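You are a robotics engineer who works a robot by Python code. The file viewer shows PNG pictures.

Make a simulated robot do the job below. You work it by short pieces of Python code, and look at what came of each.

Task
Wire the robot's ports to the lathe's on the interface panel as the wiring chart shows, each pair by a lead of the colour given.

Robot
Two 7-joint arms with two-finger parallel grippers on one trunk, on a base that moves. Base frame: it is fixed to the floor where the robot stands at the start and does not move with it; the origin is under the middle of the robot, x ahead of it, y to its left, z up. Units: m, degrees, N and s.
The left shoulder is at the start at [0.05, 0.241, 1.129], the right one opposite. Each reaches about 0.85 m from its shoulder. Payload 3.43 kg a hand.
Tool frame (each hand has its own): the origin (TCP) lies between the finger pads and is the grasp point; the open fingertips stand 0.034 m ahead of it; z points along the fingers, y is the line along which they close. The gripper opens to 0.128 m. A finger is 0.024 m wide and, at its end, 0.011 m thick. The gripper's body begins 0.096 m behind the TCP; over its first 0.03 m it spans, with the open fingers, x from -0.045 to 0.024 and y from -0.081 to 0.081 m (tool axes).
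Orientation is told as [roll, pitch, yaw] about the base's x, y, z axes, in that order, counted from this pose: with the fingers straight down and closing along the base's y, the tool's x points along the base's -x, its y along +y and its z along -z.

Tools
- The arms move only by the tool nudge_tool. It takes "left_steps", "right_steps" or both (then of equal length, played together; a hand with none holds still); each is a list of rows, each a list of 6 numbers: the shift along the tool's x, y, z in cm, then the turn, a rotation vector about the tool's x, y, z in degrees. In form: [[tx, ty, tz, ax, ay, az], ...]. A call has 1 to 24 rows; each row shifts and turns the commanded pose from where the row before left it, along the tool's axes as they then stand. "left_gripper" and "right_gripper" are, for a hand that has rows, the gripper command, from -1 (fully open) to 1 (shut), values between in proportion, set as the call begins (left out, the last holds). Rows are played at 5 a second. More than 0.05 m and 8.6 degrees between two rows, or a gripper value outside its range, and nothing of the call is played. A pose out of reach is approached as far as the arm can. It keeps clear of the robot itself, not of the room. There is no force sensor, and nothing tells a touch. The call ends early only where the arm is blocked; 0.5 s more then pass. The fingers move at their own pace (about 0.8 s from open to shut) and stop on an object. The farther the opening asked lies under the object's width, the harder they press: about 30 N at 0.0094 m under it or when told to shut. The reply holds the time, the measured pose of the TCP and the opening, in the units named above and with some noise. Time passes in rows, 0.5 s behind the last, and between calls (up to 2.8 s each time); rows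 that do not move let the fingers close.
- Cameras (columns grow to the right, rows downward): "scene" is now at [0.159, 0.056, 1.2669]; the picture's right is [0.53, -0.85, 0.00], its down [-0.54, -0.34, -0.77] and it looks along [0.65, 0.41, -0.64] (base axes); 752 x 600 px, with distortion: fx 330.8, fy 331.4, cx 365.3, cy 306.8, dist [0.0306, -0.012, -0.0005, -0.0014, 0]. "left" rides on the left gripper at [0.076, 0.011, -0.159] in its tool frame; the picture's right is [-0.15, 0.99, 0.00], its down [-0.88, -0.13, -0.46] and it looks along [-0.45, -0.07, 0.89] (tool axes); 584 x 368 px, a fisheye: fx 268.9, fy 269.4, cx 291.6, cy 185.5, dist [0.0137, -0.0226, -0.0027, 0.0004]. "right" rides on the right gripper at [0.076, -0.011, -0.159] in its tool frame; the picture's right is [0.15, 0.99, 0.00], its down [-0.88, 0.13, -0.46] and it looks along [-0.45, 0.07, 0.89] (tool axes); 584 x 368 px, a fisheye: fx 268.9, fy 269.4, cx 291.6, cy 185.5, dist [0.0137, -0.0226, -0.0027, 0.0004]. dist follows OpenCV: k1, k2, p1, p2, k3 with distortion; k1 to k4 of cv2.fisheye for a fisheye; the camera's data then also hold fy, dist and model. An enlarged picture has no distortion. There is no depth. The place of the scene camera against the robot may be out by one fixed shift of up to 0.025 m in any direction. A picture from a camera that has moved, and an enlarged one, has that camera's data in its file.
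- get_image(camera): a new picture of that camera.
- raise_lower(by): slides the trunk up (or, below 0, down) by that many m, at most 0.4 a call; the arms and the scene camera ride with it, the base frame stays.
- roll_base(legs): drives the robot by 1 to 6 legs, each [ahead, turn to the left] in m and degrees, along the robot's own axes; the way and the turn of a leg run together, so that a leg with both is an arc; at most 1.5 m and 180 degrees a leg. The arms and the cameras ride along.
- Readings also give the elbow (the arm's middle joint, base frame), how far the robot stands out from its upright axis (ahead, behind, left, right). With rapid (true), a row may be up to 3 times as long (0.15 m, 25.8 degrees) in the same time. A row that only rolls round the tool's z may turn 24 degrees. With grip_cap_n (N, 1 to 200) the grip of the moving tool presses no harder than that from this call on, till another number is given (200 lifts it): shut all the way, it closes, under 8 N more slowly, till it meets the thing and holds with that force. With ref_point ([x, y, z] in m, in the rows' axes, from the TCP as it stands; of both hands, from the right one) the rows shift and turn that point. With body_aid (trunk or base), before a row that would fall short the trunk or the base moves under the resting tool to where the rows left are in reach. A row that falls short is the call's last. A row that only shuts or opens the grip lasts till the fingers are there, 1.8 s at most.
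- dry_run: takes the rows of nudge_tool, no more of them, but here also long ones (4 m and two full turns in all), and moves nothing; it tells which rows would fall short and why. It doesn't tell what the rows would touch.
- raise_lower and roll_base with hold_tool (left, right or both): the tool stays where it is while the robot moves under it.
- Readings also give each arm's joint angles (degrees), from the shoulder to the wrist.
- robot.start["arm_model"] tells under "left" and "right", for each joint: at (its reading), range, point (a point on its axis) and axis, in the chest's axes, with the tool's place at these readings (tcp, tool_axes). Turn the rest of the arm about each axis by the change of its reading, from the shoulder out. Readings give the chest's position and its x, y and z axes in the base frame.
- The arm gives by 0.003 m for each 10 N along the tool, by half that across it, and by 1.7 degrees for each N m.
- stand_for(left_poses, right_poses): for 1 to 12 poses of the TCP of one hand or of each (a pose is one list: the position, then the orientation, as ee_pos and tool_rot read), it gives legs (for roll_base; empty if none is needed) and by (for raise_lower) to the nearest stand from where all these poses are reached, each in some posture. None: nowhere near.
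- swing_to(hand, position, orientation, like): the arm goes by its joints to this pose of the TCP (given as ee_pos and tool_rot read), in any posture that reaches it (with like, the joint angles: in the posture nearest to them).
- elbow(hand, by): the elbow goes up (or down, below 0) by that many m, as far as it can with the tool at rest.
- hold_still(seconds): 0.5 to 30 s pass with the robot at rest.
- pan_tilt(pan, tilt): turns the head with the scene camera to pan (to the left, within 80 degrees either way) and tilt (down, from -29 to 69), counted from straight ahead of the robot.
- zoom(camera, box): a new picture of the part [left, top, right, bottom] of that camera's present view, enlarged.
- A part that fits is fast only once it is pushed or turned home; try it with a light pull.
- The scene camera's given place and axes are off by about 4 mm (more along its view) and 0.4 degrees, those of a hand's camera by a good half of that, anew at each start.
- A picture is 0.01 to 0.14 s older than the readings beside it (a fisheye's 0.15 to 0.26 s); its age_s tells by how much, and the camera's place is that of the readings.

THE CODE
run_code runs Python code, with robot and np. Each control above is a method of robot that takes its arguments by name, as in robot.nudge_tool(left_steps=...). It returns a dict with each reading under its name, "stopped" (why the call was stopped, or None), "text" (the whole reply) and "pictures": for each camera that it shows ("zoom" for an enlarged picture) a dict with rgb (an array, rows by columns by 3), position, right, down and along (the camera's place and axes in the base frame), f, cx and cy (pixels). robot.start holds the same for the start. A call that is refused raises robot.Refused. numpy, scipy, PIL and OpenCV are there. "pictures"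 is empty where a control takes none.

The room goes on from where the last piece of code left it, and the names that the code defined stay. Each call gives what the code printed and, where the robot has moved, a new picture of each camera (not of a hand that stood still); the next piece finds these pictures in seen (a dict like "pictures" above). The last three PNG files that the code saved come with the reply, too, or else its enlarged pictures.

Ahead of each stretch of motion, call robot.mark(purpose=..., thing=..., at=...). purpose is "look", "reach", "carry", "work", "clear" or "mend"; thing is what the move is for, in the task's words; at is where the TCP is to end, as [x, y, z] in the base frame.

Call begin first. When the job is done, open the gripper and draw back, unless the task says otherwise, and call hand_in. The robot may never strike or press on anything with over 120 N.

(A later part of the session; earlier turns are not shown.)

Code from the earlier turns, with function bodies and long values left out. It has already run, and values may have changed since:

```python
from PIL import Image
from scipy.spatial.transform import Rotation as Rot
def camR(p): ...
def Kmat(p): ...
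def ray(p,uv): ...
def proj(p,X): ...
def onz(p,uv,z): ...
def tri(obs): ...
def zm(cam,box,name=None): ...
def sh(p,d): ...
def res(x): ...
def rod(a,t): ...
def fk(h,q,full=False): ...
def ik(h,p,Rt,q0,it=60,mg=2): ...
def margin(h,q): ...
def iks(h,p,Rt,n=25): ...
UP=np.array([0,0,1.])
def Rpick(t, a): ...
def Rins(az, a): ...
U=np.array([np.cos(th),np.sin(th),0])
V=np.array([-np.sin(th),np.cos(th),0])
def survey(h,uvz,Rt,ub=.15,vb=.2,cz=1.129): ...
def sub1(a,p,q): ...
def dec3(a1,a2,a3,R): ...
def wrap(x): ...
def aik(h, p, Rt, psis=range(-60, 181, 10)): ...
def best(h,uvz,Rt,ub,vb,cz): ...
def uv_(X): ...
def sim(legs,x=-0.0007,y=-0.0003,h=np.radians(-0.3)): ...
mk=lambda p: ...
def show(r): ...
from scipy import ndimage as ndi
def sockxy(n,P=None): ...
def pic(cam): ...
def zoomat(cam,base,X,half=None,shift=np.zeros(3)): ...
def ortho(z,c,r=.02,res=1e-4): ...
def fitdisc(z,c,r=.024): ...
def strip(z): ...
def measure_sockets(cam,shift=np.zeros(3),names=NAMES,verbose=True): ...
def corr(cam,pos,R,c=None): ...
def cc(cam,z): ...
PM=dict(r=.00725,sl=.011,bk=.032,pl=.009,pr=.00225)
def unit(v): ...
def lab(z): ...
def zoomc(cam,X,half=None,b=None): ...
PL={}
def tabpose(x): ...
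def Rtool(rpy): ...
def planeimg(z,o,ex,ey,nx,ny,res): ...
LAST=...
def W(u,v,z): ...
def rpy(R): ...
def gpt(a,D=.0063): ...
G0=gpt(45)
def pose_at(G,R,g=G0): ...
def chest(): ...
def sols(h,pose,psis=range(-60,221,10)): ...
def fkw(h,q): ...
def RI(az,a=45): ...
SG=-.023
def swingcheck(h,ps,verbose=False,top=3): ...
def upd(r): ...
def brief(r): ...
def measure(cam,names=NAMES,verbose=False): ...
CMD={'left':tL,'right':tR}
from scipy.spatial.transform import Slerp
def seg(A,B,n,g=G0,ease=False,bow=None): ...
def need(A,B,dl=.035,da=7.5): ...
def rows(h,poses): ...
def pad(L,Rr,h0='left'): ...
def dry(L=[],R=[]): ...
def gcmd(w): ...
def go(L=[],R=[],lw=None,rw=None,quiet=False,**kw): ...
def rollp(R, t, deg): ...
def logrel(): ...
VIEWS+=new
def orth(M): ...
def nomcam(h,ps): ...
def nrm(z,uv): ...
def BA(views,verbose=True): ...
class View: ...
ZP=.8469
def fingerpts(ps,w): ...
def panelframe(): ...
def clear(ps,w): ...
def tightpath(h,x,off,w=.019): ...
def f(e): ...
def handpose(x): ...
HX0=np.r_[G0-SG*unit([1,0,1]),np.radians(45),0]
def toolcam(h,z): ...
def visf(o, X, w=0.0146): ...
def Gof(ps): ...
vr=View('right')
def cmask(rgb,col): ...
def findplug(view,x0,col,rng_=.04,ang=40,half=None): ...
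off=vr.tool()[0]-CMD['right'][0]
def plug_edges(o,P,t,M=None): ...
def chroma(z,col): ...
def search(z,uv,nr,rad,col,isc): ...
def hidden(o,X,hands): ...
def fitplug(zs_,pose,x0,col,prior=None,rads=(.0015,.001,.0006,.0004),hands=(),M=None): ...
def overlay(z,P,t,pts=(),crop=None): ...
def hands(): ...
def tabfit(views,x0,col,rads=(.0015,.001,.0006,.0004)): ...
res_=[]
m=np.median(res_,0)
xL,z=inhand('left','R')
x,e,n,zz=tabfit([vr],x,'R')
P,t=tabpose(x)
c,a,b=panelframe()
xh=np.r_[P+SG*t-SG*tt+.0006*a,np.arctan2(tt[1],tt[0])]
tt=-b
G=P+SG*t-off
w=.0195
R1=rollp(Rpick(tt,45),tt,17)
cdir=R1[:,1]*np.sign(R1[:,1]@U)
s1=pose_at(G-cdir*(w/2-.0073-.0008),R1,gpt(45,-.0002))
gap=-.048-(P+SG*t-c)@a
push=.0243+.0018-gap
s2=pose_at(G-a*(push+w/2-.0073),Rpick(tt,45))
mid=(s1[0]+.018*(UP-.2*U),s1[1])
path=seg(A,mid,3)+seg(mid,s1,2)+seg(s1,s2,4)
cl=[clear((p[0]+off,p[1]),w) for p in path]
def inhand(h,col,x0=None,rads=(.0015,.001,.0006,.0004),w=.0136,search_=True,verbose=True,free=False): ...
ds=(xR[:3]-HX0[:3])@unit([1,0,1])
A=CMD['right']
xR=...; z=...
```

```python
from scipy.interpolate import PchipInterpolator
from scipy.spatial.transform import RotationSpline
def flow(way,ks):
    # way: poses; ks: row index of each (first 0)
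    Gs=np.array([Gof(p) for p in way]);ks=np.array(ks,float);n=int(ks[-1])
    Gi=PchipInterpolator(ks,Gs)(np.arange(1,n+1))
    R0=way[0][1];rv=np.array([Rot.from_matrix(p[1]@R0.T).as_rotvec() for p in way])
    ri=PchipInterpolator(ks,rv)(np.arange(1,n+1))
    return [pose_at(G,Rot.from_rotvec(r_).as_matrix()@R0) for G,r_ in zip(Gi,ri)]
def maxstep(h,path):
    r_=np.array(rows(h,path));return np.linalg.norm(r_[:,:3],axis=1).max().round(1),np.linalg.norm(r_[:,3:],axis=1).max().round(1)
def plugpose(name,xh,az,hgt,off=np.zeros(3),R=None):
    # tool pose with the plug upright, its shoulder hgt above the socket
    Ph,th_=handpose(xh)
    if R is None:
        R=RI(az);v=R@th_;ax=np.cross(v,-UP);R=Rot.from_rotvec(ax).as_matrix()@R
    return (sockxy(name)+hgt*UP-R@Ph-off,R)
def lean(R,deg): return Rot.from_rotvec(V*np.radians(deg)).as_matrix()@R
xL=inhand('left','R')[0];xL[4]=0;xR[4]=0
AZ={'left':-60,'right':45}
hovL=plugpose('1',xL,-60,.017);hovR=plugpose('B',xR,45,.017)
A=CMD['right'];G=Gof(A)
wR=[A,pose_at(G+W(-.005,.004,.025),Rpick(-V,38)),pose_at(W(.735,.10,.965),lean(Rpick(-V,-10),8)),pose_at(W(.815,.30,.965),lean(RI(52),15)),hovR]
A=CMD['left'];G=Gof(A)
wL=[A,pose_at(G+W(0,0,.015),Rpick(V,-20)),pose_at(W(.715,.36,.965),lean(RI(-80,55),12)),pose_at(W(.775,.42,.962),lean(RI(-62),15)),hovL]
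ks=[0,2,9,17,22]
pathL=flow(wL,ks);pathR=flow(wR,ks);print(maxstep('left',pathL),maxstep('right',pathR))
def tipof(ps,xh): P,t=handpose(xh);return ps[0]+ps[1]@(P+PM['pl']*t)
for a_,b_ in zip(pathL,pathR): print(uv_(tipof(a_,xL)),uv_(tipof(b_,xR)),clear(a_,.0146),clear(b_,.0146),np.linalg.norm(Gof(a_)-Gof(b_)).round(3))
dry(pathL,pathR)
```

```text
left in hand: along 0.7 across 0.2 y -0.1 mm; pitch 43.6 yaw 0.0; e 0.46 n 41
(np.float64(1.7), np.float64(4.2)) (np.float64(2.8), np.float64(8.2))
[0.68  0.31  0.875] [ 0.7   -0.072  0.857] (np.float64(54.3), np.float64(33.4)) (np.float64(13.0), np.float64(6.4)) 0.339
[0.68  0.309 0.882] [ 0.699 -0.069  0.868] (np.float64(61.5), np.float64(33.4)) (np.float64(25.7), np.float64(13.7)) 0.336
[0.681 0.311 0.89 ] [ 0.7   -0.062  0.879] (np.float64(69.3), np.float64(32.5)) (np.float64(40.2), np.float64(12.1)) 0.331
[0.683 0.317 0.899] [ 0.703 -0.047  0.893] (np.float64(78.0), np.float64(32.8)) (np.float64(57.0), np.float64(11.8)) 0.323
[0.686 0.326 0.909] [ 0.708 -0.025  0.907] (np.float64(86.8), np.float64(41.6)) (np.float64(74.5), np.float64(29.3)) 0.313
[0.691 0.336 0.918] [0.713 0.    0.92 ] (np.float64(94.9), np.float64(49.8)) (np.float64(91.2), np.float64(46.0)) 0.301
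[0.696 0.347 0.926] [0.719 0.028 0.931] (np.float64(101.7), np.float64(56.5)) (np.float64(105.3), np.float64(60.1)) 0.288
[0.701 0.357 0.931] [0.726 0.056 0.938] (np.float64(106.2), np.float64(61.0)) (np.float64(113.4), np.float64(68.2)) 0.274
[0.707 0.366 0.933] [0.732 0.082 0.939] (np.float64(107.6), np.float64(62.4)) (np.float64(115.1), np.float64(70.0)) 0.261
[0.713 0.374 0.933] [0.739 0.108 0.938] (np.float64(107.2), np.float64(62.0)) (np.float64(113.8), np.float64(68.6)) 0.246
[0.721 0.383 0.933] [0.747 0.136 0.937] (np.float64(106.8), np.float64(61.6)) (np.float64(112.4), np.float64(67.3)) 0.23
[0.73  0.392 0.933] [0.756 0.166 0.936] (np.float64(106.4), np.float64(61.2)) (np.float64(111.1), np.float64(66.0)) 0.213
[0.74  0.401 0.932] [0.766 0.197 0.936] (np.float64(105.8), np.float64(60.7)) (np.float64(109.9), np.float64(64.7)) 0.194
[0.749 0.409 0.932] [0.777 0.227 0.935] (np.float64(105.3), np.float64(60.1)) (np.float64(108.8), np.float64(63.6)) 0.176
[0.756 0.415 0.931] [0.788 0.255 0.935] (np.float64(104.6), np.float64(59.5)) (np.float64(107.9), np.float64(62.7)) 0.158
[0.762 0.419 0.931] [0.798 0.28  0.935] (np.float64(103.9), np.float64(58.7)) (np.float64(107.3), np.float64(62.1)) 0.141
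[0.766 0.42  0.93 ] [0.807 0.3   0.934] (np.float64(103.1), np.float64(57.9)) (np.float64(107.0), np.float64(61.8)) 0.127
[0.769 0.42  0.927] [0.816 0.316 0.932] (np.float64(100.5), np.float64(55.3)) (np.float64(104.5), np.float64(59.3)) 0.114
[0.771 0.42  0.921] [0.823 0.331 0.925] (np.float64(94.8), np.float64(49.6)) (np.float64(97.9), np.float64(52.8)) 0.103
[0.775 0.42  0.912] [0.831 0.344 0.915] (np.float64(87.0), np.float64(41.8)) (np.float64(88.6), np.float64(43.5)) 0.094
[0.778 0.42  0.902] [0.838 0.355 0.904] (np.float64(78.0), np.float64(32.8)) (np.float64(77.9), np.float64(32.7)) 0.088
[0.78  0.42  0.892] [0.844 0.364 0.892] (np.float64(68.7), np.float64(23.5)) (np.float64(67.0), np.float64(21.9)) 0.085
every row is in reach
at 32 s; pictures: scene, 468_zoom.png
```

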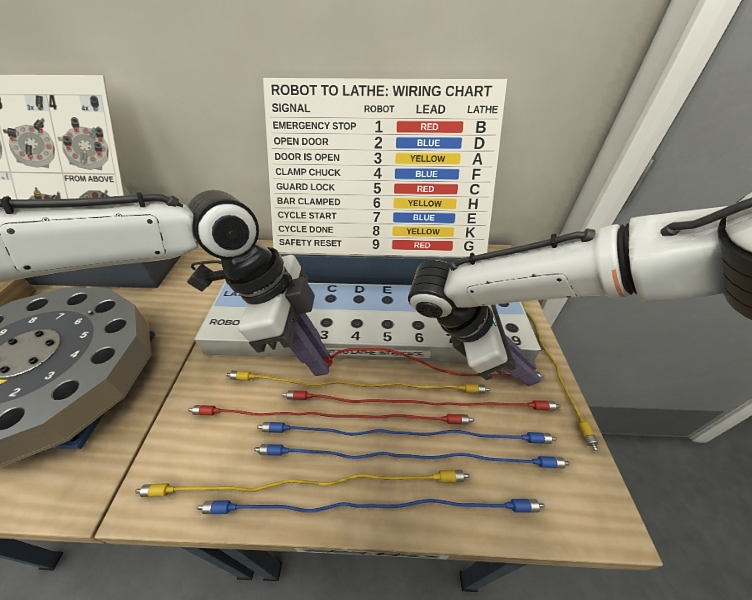

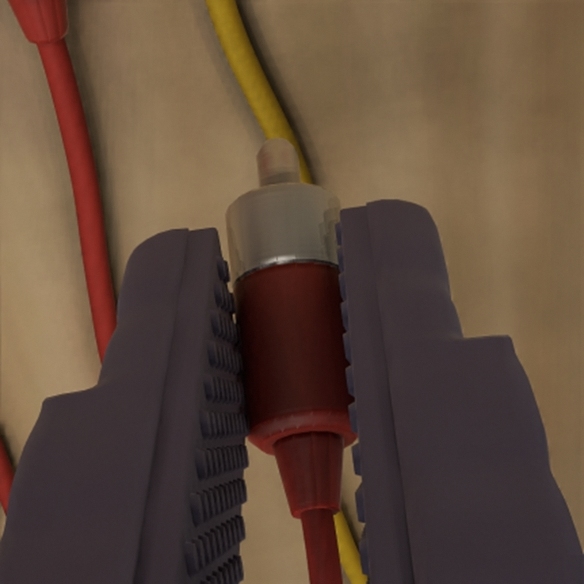

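```python
robot.mark(purpose='carry',thing='red lead to ports 1 and B',at=hovR[0].tolist())
r=go(pathL+[hovL]*2,pathR+[hovR]*2)
XH={'left':xL,'right':xR}
def hovercheck(h,name,col,vs=None):
    v=View(h);x,z=inhand(h,col,XH[h],search_=False);XH[h]=x
    tp=v.tool();P,t=handpose(x);Pw=tp[0]+tp[1]@P;tw=tp[1]@t;tip=Pw+PM['pl']*tw
    print(' ',name,'sockets',''.join(v.obs),'tool-cmd',uv_(1e3*(tp[0]-CMD[h][0])),'tip-socket',uv_(1e3*(tip-sockxy(name))),'tilt',np.round(np.degrees(uv_(tw)[:2]),1))
    zz=v.zoom(tip,46);S=sockxy(name)
    im=overlay(zz,Pw,tw,pts=[S,[tip[0],tip[1],S[2]]])
    ims=[im]
    if vs:
        z2=vs.zoom(tip+.008*UP,25);im2=overlay(z2,Pw,tw,pts=[S]);ims.append(im2[8:592,84:668])
    return v,Pw,tw,np.hstack(ims)
vs=View('scene')
vl,PwL,twL,im=hovercheck('left','1','R',vs);Image.fromarray(im).save('a.png')
vr,PwR,twR,im=hovercheck('right','B','R',vs);Image.fromarray(im).save('b.png')
Image.fromarray(vs.zoom(W(.82,.37,.96),90)['rgb']).save('c.png')
```

```text
t 37.4 stopped None chest z 1.2001
  left err mm [0.9 0.1 1.7] deg [-0.   0.1 -0.3] open 0.0136 [80, 57, -93, 85, 122, -43, -52]
  right err mm [ 0.1 -1.1  0. ] deg [ 0.1 -0.2 -0.2] open 0.0138 [94, 2, -117, 67, 76, -27, 40]
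left in hand: along 0.7 across 0.4 y 0.0 mm; pitch 43.0 yaw 0.2; e 0.71 n 45
  1 sockets 1234567A tool-cmd [ 0.296 -0.613  2.03 ] tip-socket [ 0.337 -0.213  9.385] tilt [-0.1  0.8]
right in hand: along -0.9 across 0.3 y -0.0 mm; pitch 42.9 yaw -0.4; e 0.88 n 44
  B sockets 123ABCD tool-cmd [ 0.434 -0.675  0.176] tip-socket [-0.287 -0.917  7.378] tilt [-1.1 -1.5]
at 37 s; pictures: scene, right, left, a.png, b.png, c.png
```

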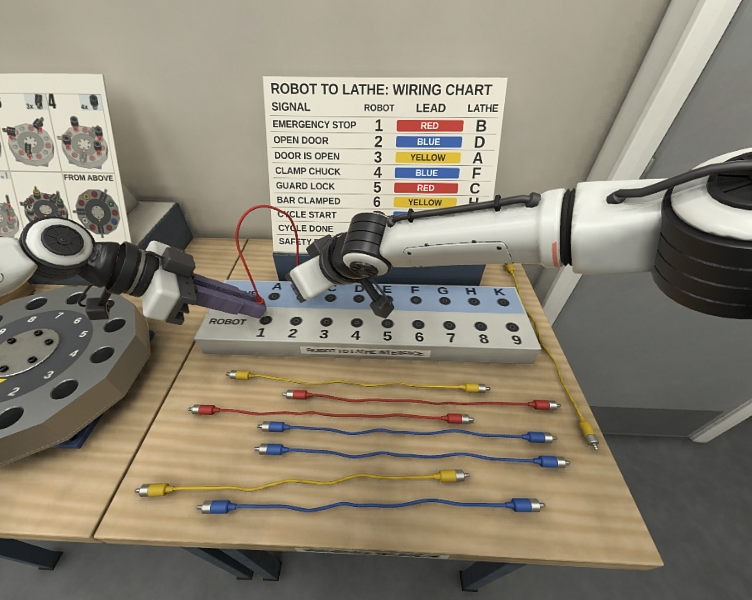

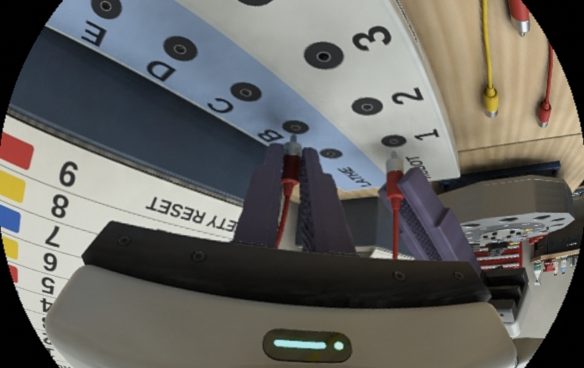

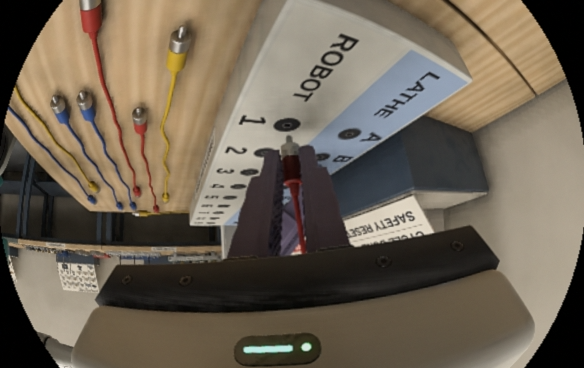

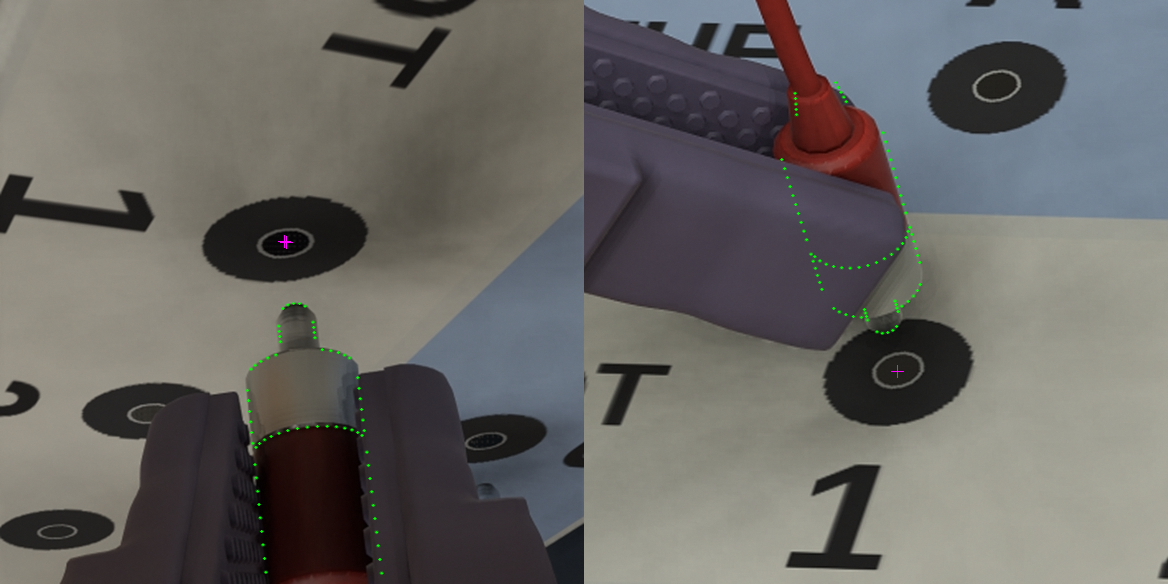

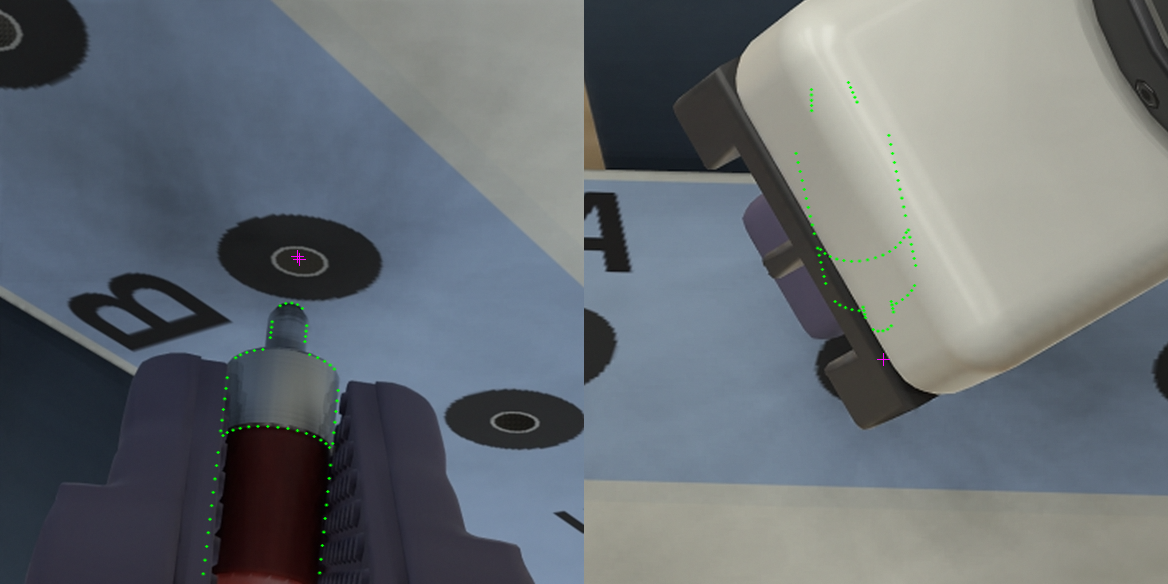

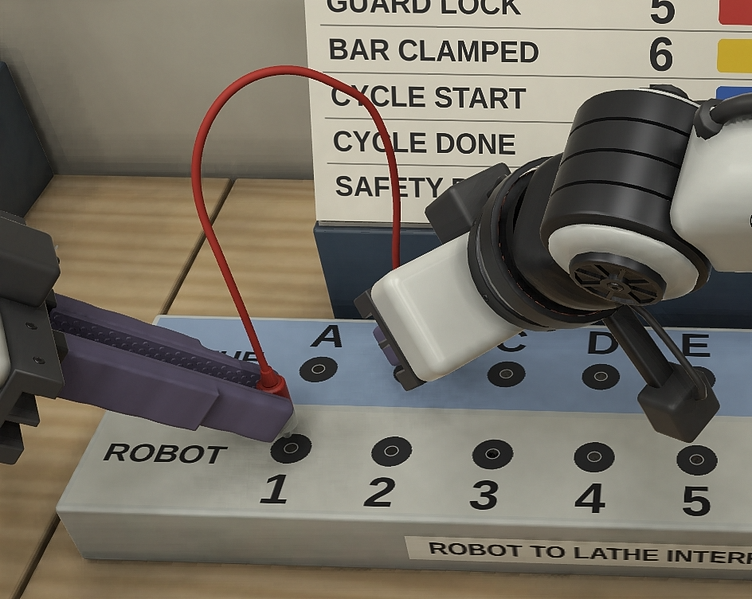

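```python
def jointfit(h,col,views,own):
    tp=own.tool();x0=XH[h];P,t=handpose(x0);Pw=tp[0]+tp[1]@P
    zz=[v.zoom(Pw+tp[1]@t*-.012,46 if v.cam!='scene' else 45) for v in views]
    pose=lambda x:(tp[0]+tp[1]@np.array(x[:3]),tp[1]@handpose(x)[1]);n0=unit([1,0,-1])
    x,e,n,s=fitplug(zz,pose,x0,col,prior=lambda x:np.r_[(x[:3]-HX0[:3])@n0/.0006,x[1]/.001,(x[3]-HX0[3])/.02,x[4]/.01],rads=(.001,.0006,.0004),hands=hands())
    d=x[:3]-HX0[:3];print(h,'joint: along %.1f across %.1f y %.1f; pitch %.1f yaw %.1f; e %.2f n %d'%(d@unit([1,0,1])*1e3,d@n0*1e3,d[1]*1e3,*np.degrees(x[3:]),e,n))
    return x,pose(x),zz
x,(Pw,tw),zz=jointfit('left','R',[vl,vs,vr],vl);print(uv_(1e3*(Pw+PM['pl']*tw-sockxy('1'))),np.degrees(uv_(tw)[:2]))
Image.fromarray(np.hstack([overlay(z,Pw,tw,pts=[sockxy('1')],crop=(190,250)) for z in zz])).save('a.png')
xLj=x
VIEWS+=[vl.rec(),vr.rec(),vs.rec()];s_=BA(VIEWS);print(np.round(s_.x[25:].reshape(-1,6)*[1e3,1e3,1e3,57.3,57.3,57.3],2)[-3:])
```

```text
left joint: along 0.3 across 0.4 y -0.1; pitch 44.5 yaw -0.1; e 0.60 n 143
[ 0.25  -0.476  9.741] [ 0.3438 -0.6875]
{'u': 0.77919, 'v': 0.19638, 'z': 0.88454, 'th': 9.13923, 'p': 0.05602, 'd': 0.06412} sd [0.0004 0.0004 0.0004 0.056  0.     0.0001] rms 0.58 0.0009017815687852281
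scene [-7.2488 -8.3809  2.1195] [ 0.0987 -0.3146 -0.0085]
left [-0.1019 -1.6988 -0.4145] [-0.0324  0.084  -0.0511]
right [-0.0369  0.1974  0.4894] [ 0.0168 -0.0049 -0.1207]
[[ 0.42  1.94  0.    0.05 -0.09  0.11]
 [-0.02 -0.11 -0.21  0.01 -0.19  0.1 ]
 [ 0.22 -0.04 -0.06 -0.01 -0.02  0.01]]
at 37 s; pictures: a.png
```

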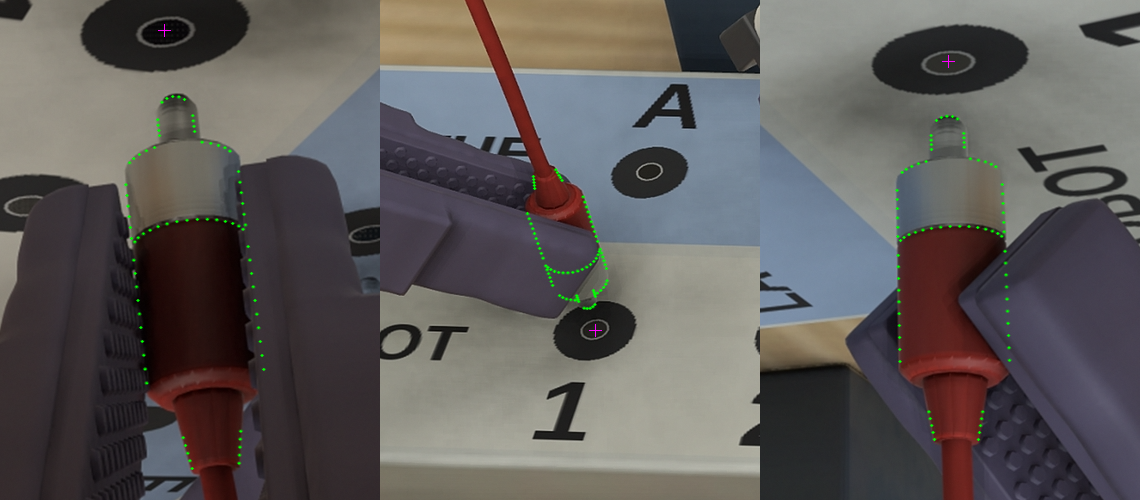

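```python
def inhand(h,col,x0=None,rads=(.0015,.001,.0006,.0004),w=.0136,search_=True,verbose=True,free=False,sp=.004):
    x0=HX0.copy() if x0 is None else np.array(x0)
    b=toolcam(h,pic(h));P,t=handpose(x0)
    z=toolcam(h,zoomat(h,b,P-.012*t,half=46));hs=[((np.zeros(3),np.eye(3)),w)]
    if search_:
        m=cmask(z['rgb'],col);best=(-1e9,)
        for ds in np.arange(-.012,.0121,.0005):
            for dy in (np.arange(-.006,.0061,.001) if free else [0]):
                Q=P+ds*t+[0,dy,0];e1=unit((z['position']-Q)-t*((z['position']-Q)@t));e2=np.cross(t,e1)
                pts=lambda ss,ls:np.array([Q+s*t+np.sqrt(max(0,.0073**2-l*l))*e1+l*e2 for s in ss for l in ls])
                sm=lambda X:ndi.map_coordinates(m,proj(z,X)[:,::-1].T,order=0,mode='nearest').mean()
                sc=sm(pts(np.linspace(-.024,-.0115,12),(-.006,-.003,0,.003,.006)))-sm(pts(np.linspace(-.0105,-.002,9),(-.003,0,.003)))
                if sc>best[0]: best=(sc,Q)
        x0[:3]=best[1]
    t0=unit([1,0,1]);n0=unit([1,0,-1])
    x,e,n,s=fitplug([z],handpose,x0,col,prior=lambda x:np.r_[(x[:3]-HX0[:3])@n0/.0003,x[1]/(.01 if free else .001),(x[3]-HX0[3])/sp,x[4]/(.1 if free else .005)],rads=rads,hands=hs)
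    d=x[:3]-HX0[:3]
    if verbose: print(h,'in hand: along %.1f across %.1f y %.1f mm; pitch %.1f yaw %.1f; e %.2f n %d'%(d@t0*1e3,d@n0*1e3,d[1]*1e3,*np.degrees(x[3:]),e,n))
    return x,z
XH['left']=xLj;XH['right']=inhand('right','R',XH['right'],search_=False)[0]
vl,vr=View('left'),View('right')
def insertpath(h,name,v,depth=-.002):
    tp=v.tool();P,t=handpose(XH[h]);A=CMD[h]
    dR=Rot.from_rotvec(np.cross(tp[1]@t,-UP)).as_matrix();Ract=dR@tp[1];Rc=dR@A[1]
    off=tp[0]-A[0]
    f=lambda hg:(sockxy(name)+hg*UP-Ract@P-off,Rc)
    return [f(hg) for hg in(.014,.011,.0085,.006,.003,0,depth)]
pL=insertpath('left','1',vl);pR=insertpath('right','B',vr)
print(np.round(rows('left',pL)[0],2),np.round(rows('right',pR)[0],2))
robot.mark(purpose='work',thing='red lead plugs into ports 1 and B',at=pR[-1][0].tolist())
r=go(pL+[pL[-1]],pR+[pR[-1]])
vs=View('scene',False)
vl,PwL,twL,im=hovercheck('left','1','R',vs);Image.fromarray(im).save('a.png')
vr,PwR,twR,im=hovercheck('right','B','R',vs);Image.fromarray(im).save('b.png')
```

```text
right in hand: along -0.8 across 0.2 y -0.1 mm; pitch 44.9 yaw -0.0; e 0.66 n 44
[ 0.36 -0.01  0.34 -0.05  0.78  0.05] [ 0.16  0.05  0.24  0.01  0.16 -0.01]
t 39.2 stopped None chest z 1.1959
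  left err mm [-0.6  0.3  7.8] deg [-0.4 -0.7 -0. ] open 0.0136 [78, 56, -92, 84, 121, -42, -54]
  right err mm [ 0.2 -0.6  6.5] deg [ 0.4 -0.1 -0.2] open 0.0138 [94, 1, -118, 65, 77, -25, 39]
left in hand: along 0.3 across 0.2 y -0.2 mm; pitch 44.9 yaw -0.3; e 0.61 n 35
  1 sockets  tool-cmd [-0. -0. -0.] tip-socket [ -0.177   0.127 -13.288] tilt [ 0.  -0.5]
right in hand: along -1.2 across 0.1 y 0.2 mm; pitch 44.9 yaw 0.2; e 0.64 n 35
  B sockets  tool-cmd [0. 0. 0.] tip-socket [ -0.59    0.901 -11.172] tilt [-0.1  0.1]
at 39 s; pictures: scene, right, left, a.png, b.png
```

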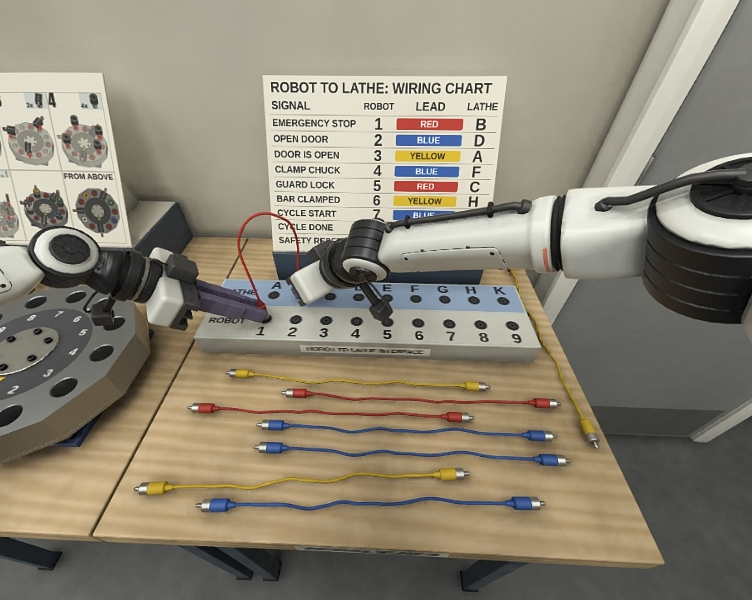

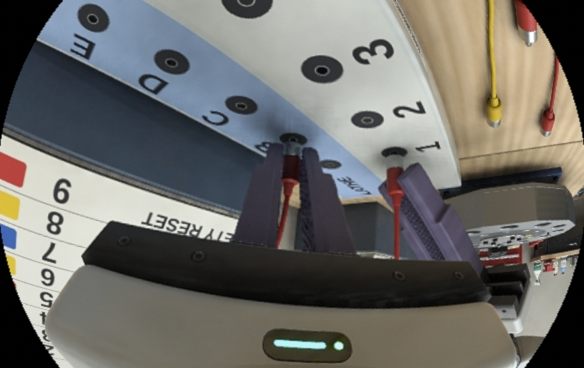

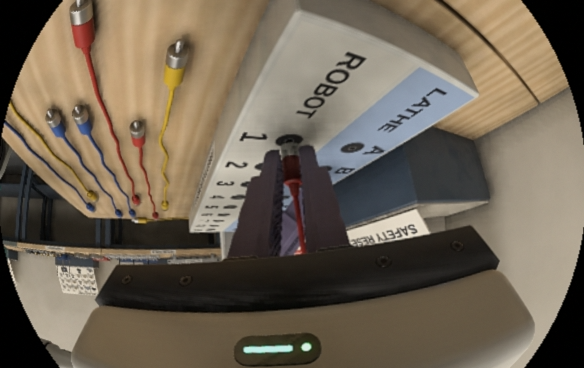

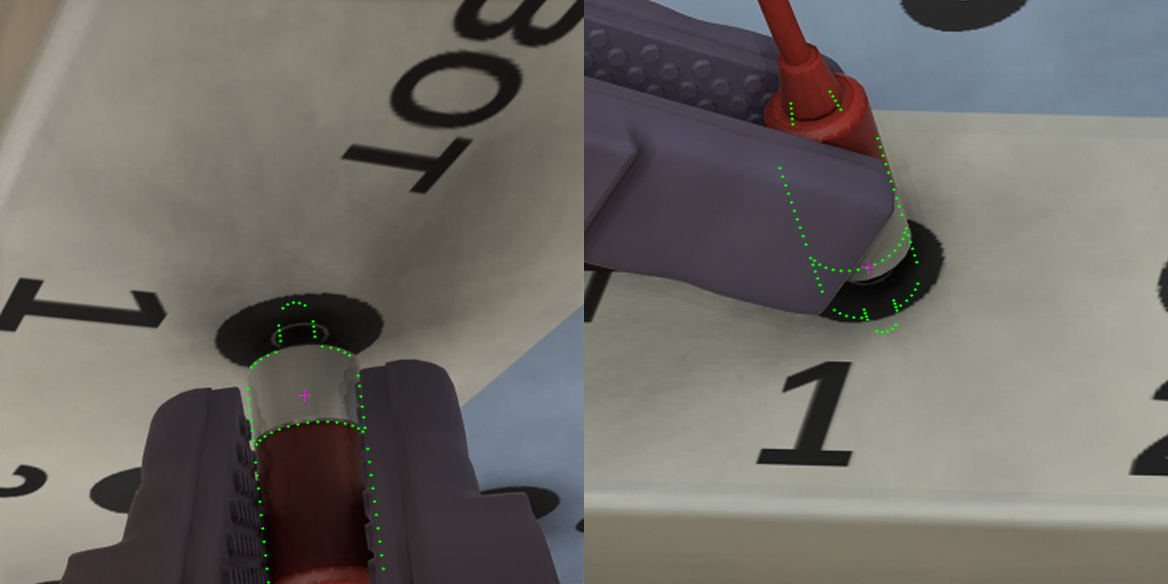

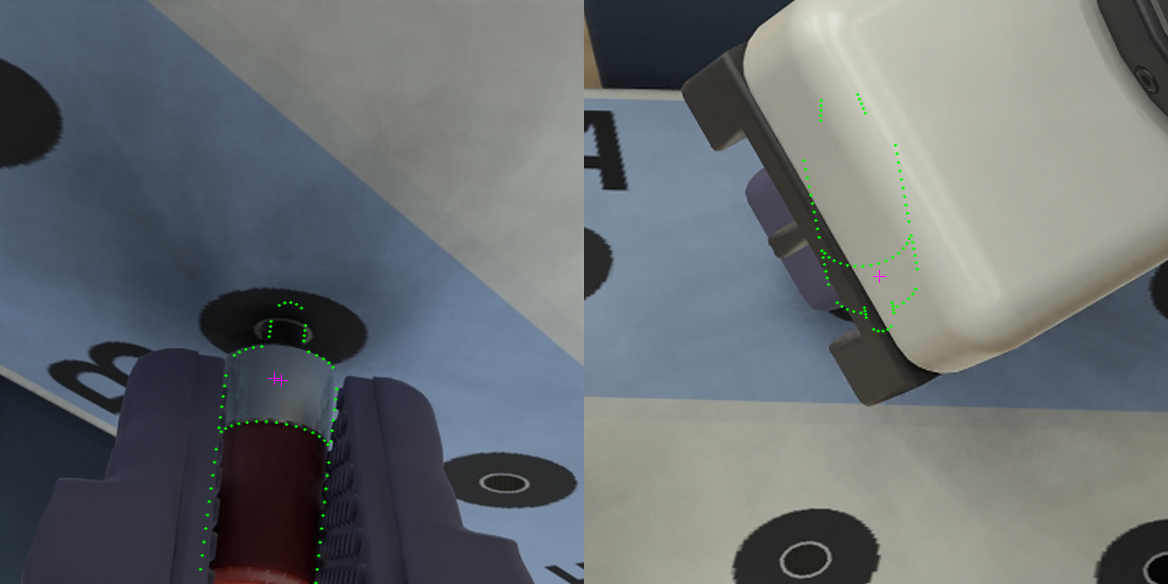

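```python
def actual(h):
    p=np.array(LAST[h+'_ee_pos']);R=Rtool(LAST[h+'_tool_rot'])
    if np.linalg.norm(p-CMD[h][0])<.0016: return CMD[h]
    return (p,Slerp([0,1],Rot.from_matrix([R,CMD[h][1]]))(.3).as_matrix())
def _init(s,cam,sockets=True):
    s.cam=cam;s.b=pic(cam)
    s.nom=(s.b['position'],camR(s.b)) if cam=='scene' else nomcam(cam,actual(cam))
    s.sig=(1e-3,.1) if cam=='scene' else (9e-4,.25);s.obs={};s.e=np.zeros(6);s.setpose()
    if sockets: s.locate()
View.__init__=_init
def hands(): return [(actual(h),LAST[h+'_opening']) for h in('left','right')]
def hovercheck(h,name,col,vs=None,others=()):
    v=View(h);x,z=inhand(h,col,XH[h],search_=False);XH[h]=x
    tp=v.tool();P,t=handpose(x);Pw=tp[0]+tp[1]@P;tw=tp[1]@t;tip=Pw+PM['pl']*tw;S=sockxy(name)
    print(' ',name,'sockets',''.join(v.obs),'tool-cmd',np.round(uv_(1e3*(tp[0]-CMD[h][0])),1),'tip-socket',np.round(uv_(1e3*(tip-S)),1),'shoulder h %.1f'%((Pw-S)[2]*1e3),'tilt',np.round(np.degrees(uv_(tw)[:2]),1))
    ims=[overlay(v.zoom(tip+.008*UP,46),Pw,tw,pts=[S],crop=(190,250))]
    for o in ([vs] if vs else [])+list(others):
        ims.append(overlay(o.zoom(tip+.015*UP,40 if o.cam=='scene' else 46),Pw,tw,pts=[S],crop=(190,250)))
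    return v,Pw,tw,np.hstack(ims)
vs=View('scene');vr=View('right')
vl,PwL,twL,im=hovercheck('left','1','R',vs,[vr]);Image.fromarray(im).save('a.png')
vr,PwR,twR,im=hovercheck('right','B','R');
Image.fromarray(vr.zoom(sockxy('1')+.005*UP,23)['rgb']).save('b.png')
Image.fromarray(vr.zoom(sockxy('B')+.005*UP,23)['rgb']).save('c.png')
```

```text
left in hand: along 0.4 across 0.2 y -0.2 mm; pitch 44.9 yaw -0.3; e 0.53 n 36
  1 sockets 1456A tool-cmd [-0.3 -0.5  8.2] tip-socket [ 0.1 -0.8 -4.9] shoulder h 4.7 tilt [ 0.7 -1. ]
right in hand: along -1.2 across 0.1 y 0.2 mm; pitch 44.9 yaw 0.2; e 0.74 n 35
  B sockets 123ACDE tool-cmd [ 0.7 -0.   6.6] tip-socket [ 0.2  1.1 -4.4] shoulder h 5.2 tilt [-0.1  0.5]
at 39 s; pictures: a.png, b.png, c.png
```

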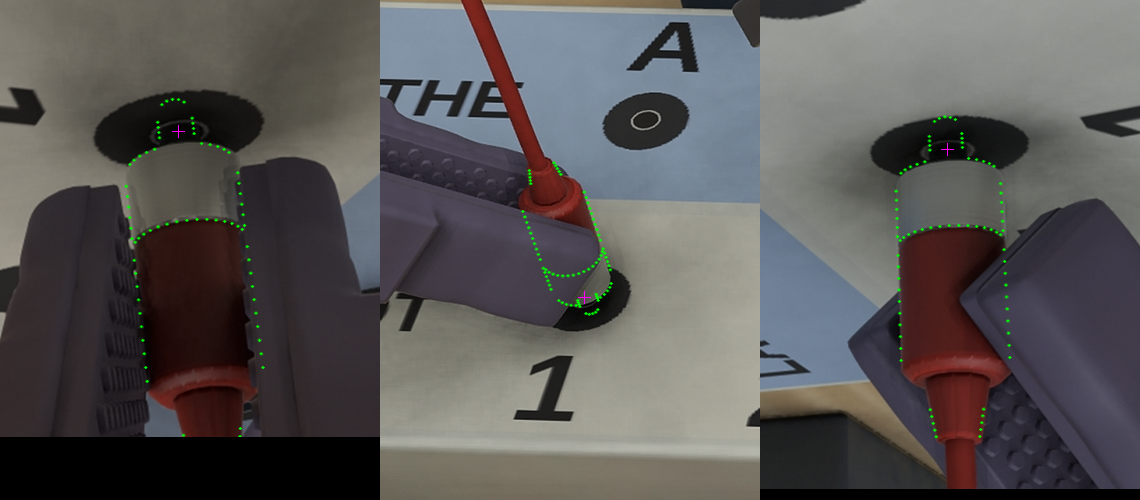

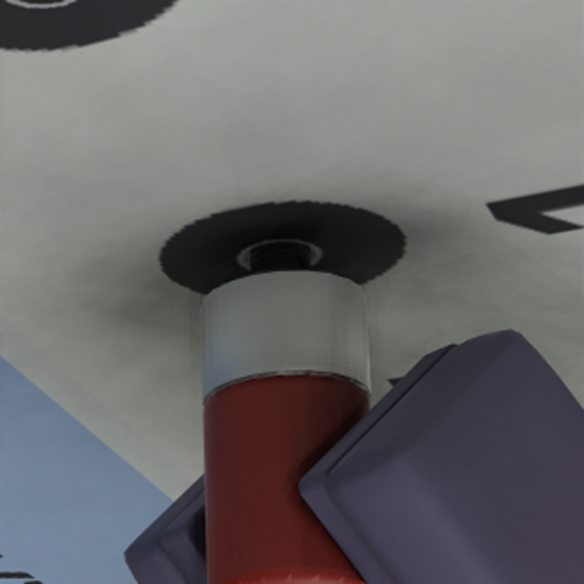

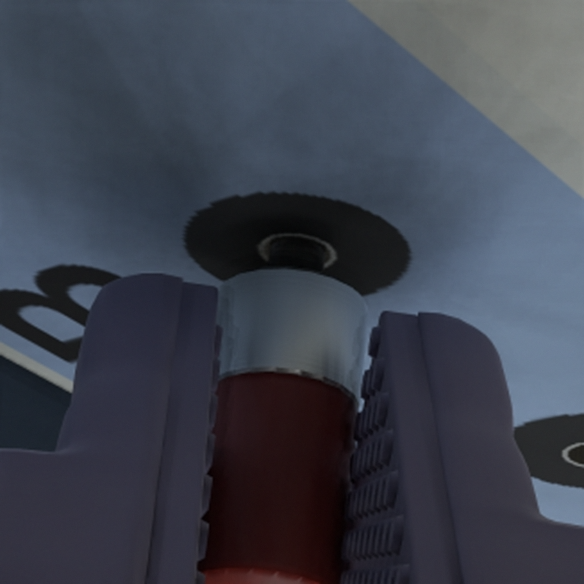

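```python
A=CMD['left'];B=CMD['right']
pL=seg(A,(A[0]+W(0,.0004,-.003),A[1]),3);pR=seg(B,(B[0]+W(0,-.0007,-.003),B[1]),3)
r=go(pL+[pL[-1]]*2,pR+[pR[-1]]*2)
vs=View('scene');vr=View('right')
vl,PwL,twL,im=hovercheck('left','1','R',vs,[vr]);Image.fromarray(im).save('a.png')
vr,PwR,twR,im=hovercheck('right','B','R');
Image.fromarray(vr.zoom(sockxy('1')+.005*UP,23)['rgb']).save('b.png')
Image.fromarray(vr.zoom(sockxy('B')+.005*UP,23)['rgb']).save('c.png')
```

```text
t 40.3 stopped None chest z 1.1958
  left err mm [ 0.7 -0.3  8. ] deg [-0.4 -0.6 -0.1] open 0.0136 [78, 56, -92, 84, 121, -42, -54]
  right err mm [1.2 0.9 8.3] deg [ 0.9 -0.5 -0. ] open 0.0138 [94, 1, -119, 66, 75, -24, 41]
left in hand: along 0.3 across 0.2 y 0.0 mm; pitch 44.9 yaw -0.0; e 0.62 n 32
  1 sockets 45A tool-cmd [ 0.1 -1.2  8.1] tip-socket [ 0.6 -0.9 -7.9] shoulder h 1.7 tilt [ 0.7 -0.8]
right in hand: along -1.2 across 0.2 y 0.3 mm; pitch 44.9 yaw 0.2; e 0.74 n 36
  B sockets 23ACDE tool-cmd [0.4 0.4 8.2] tip-socket [ 0.2  1.2 -5.7] shoulder h 3.9 tilt [0.3 0.8]
at 40 s; pictures: scene, left, a.png, b.png, c.png
```

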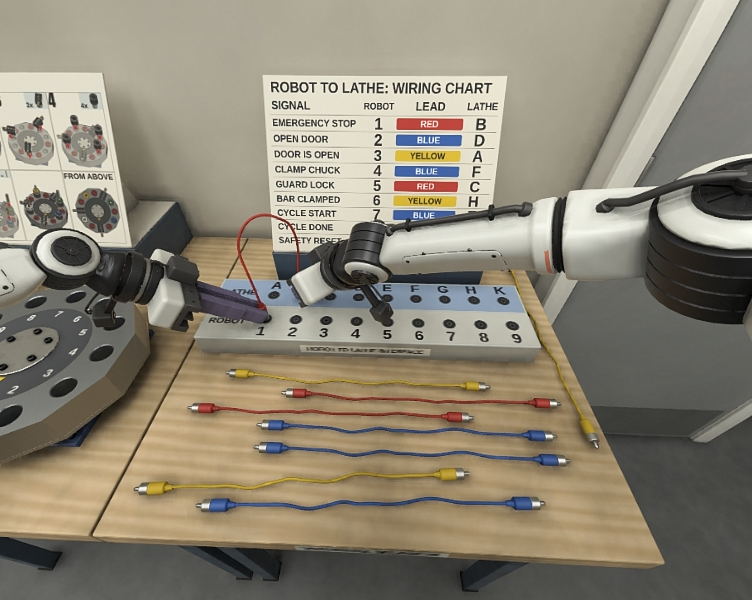

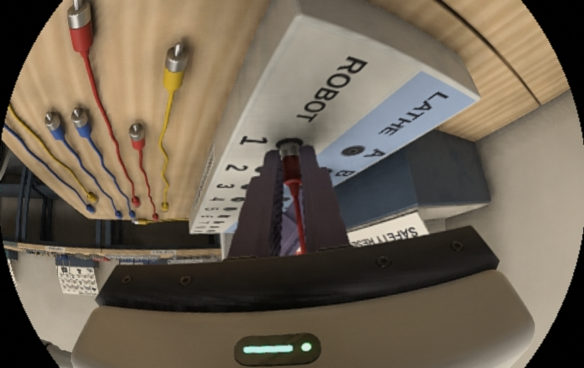

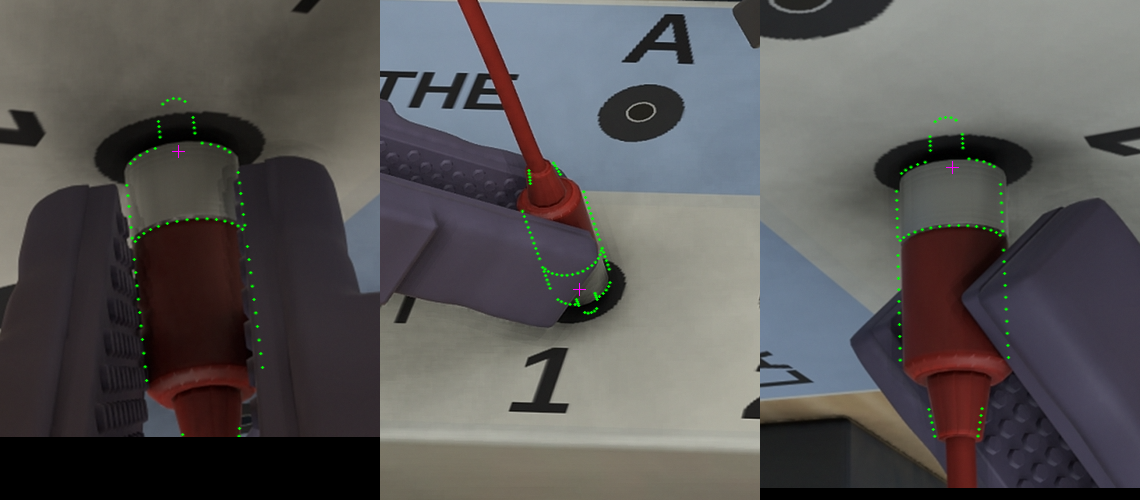

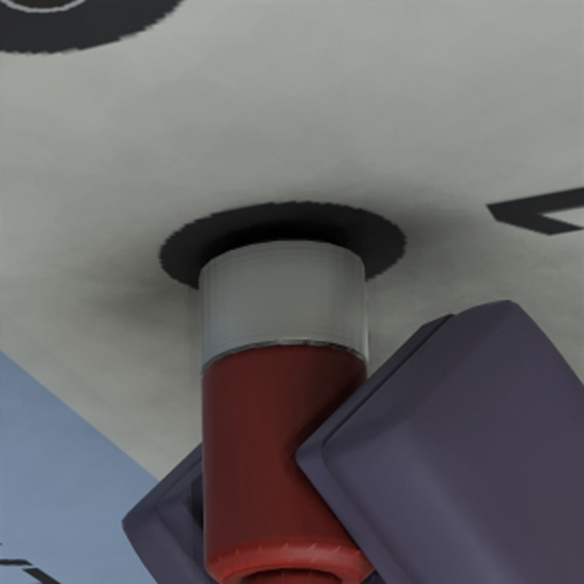

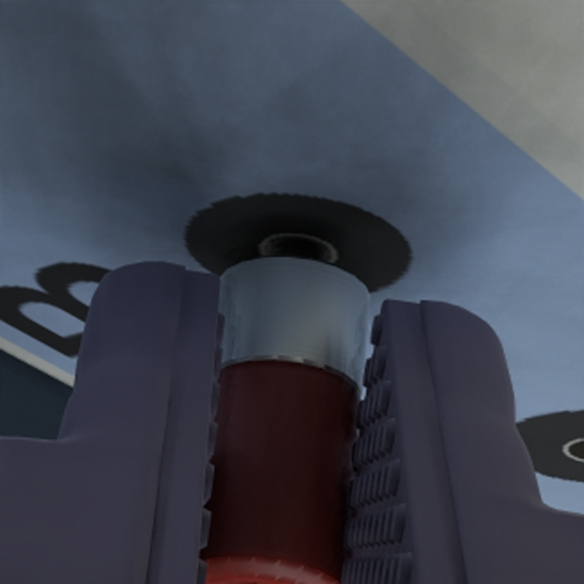

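```python
A=CMD['left'];B=CMD['right']
pL=seg(A,(A[0]+W(-.0003,.0005,-.0045),A[1]),4);pR=seg(B,(B[0]+W(0,-.001,-.0065),B[1]),4)
r=go(pL+[pL[-1]]*2,pR+[pR[-1]]*2)
vs=View('scene');vr=View('right')
vl,PwL,twL,im=hovercheck('left','1','R',vs,[vr]);Image.fromarray(im).save('a.png')
vr,PwR,twR,im=hovercheck('right','B','R');
Image.fromarray(vr.zoom(sockxy('1')+.005*UP,23)['rgb']).save('b.png')
Image.fromarray(vr.zoom(sockxy('B')+.005*UP,23)['rgb']).save('c.png')
```

```text
t 41.6 stopped None chest z 1.1969
  left err mm [ 0.7 -1.  10.3] deg [-0.7 -0.9 -0. ] open 0.0136 [77, 56, -92, 83, 122, -42, -55]
  right err mm [ 0.9  1.2 11.3] deg [ 1.1 -0.6 -0.1] open 0.0138 [93, 1, -119, 65, 75, -24, 41]
left in hand: along 0.3 across 0.2 y 0.0 mm; pitch 44.9 yaw -0.0; e 0.56 n 32
  1 sockets 45A tool-cmd [ 0.5 -1.6 10.8] tip-socket [ 0.8 -1.  -9.5] shoulder h 0.1 tilt [ 0.9 -1.1]
right in hand: along -1.3 across 0.1 y 0.1 mm; pitch 45.0 yaw 0.0; e 0.68 n 30
  B sockets 23CDE tool-cmd [ 0.5  1.2 10.4] tip-socket [ 0.4  1.1 -9.8] shoulder h -0.2 tilt [0.5 1. ]
at 42 s; pictures: scene, right, a.png, b.png, c.png
```

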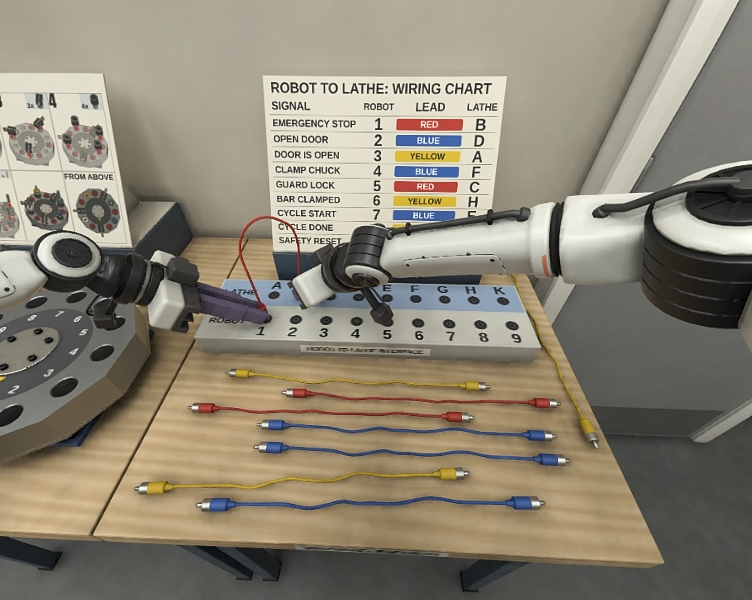

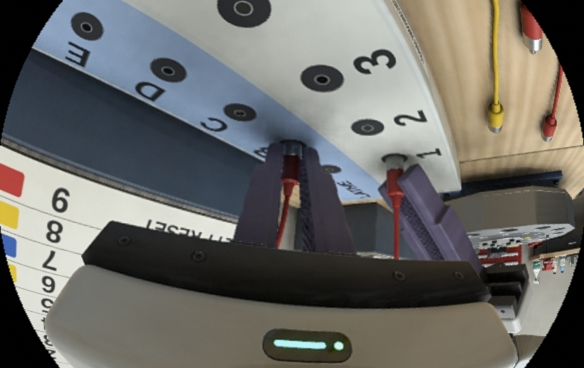

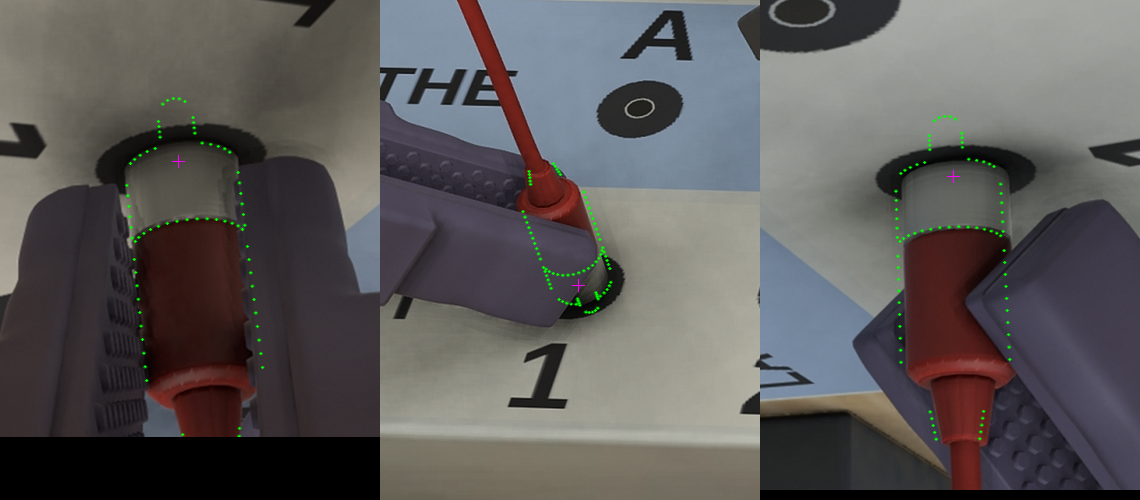

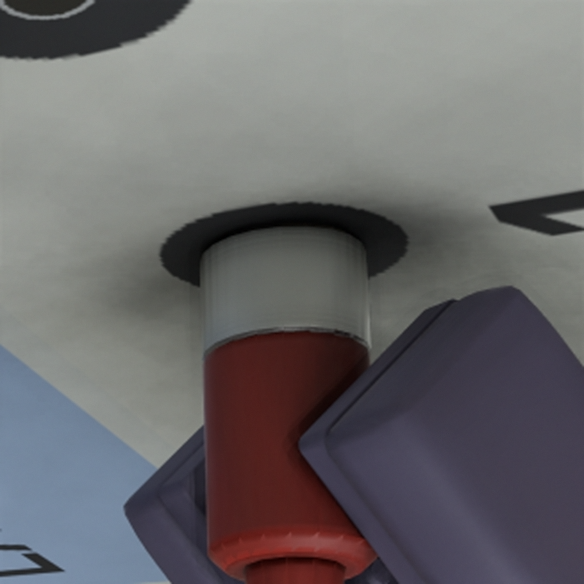

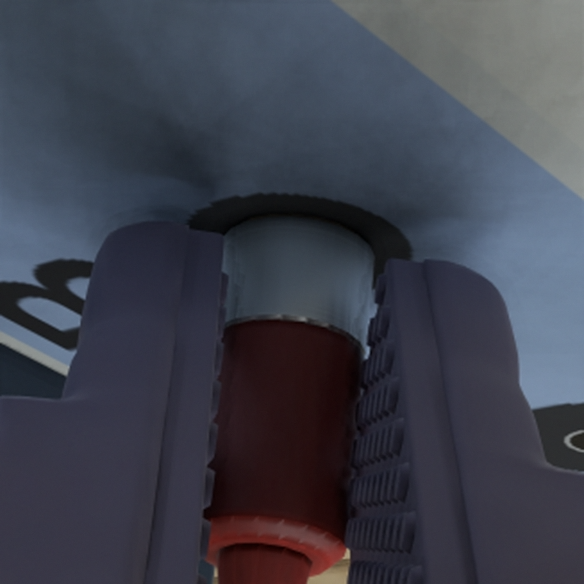

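```python
A=CMD['left'];B=CMD['right']
pL=seg(A,(A[0]+W(0,-.0005,.0115),A[1]),2);pR=seg(B,(B[0]+W(0,.0012,.0125),B[1]),2)
r=go(pL+[pL[-1]]*2,pR+[pR[-1]]*2)
vs=View('scene');vr=View('right')
vl,PwL,twL,im=hovercheck('left','1','R',vs,[vr]);Image.fromarray(im).save('a.png')
vr,PwR,twR,im=hovercheck('right','B','R');
Image.fromarray(np.hstack([vr.zoom(sockxy('1')+.005*UP,23)['rgb'],vr.zoom(sockxy('B')+.005*UP,23)['rgb']])).save('b.png')
```

```text
t 42.5 stopped None chest z 1.1965
  left err mm [ 2.1 -0.7 -0.4] deg [-0.3 -0.  -0.1] open 0.0136 [78, 56, -92, 84, 120, -43, -53]
  right err mm [ 0.1  0.7 -1.5] deg [-0.1  0.3 -0.1] open 0.0138 [93, 1, -118, 65, 77, -26, 39]
left in hand: along 0.3 across 0.2 y -0.1 mm; pitch 44.9 yaw -0.1; e 0.59 n 33
  1 sockets 45A tool-cmd [ 1.  -1.4 -0.4] tip-socket [ 0.5 -0.9 -9.7] shoulder h -0.1 tilt [ 0.1 -0.5]
right in hand: along -1.2 across 0.1 y 0.0 mm; pitch 45.0 yaw 0.0; e 0.59 n 32
  B sockets 23CDE tool-cmd [ 1.   0.7 -1.5] tip-socket [ 0.3  1.  -9.8] shoulder h -0.2 tilt [-0.3  0.1]
at 43 s; pictures: scene, a.png, b.png
```

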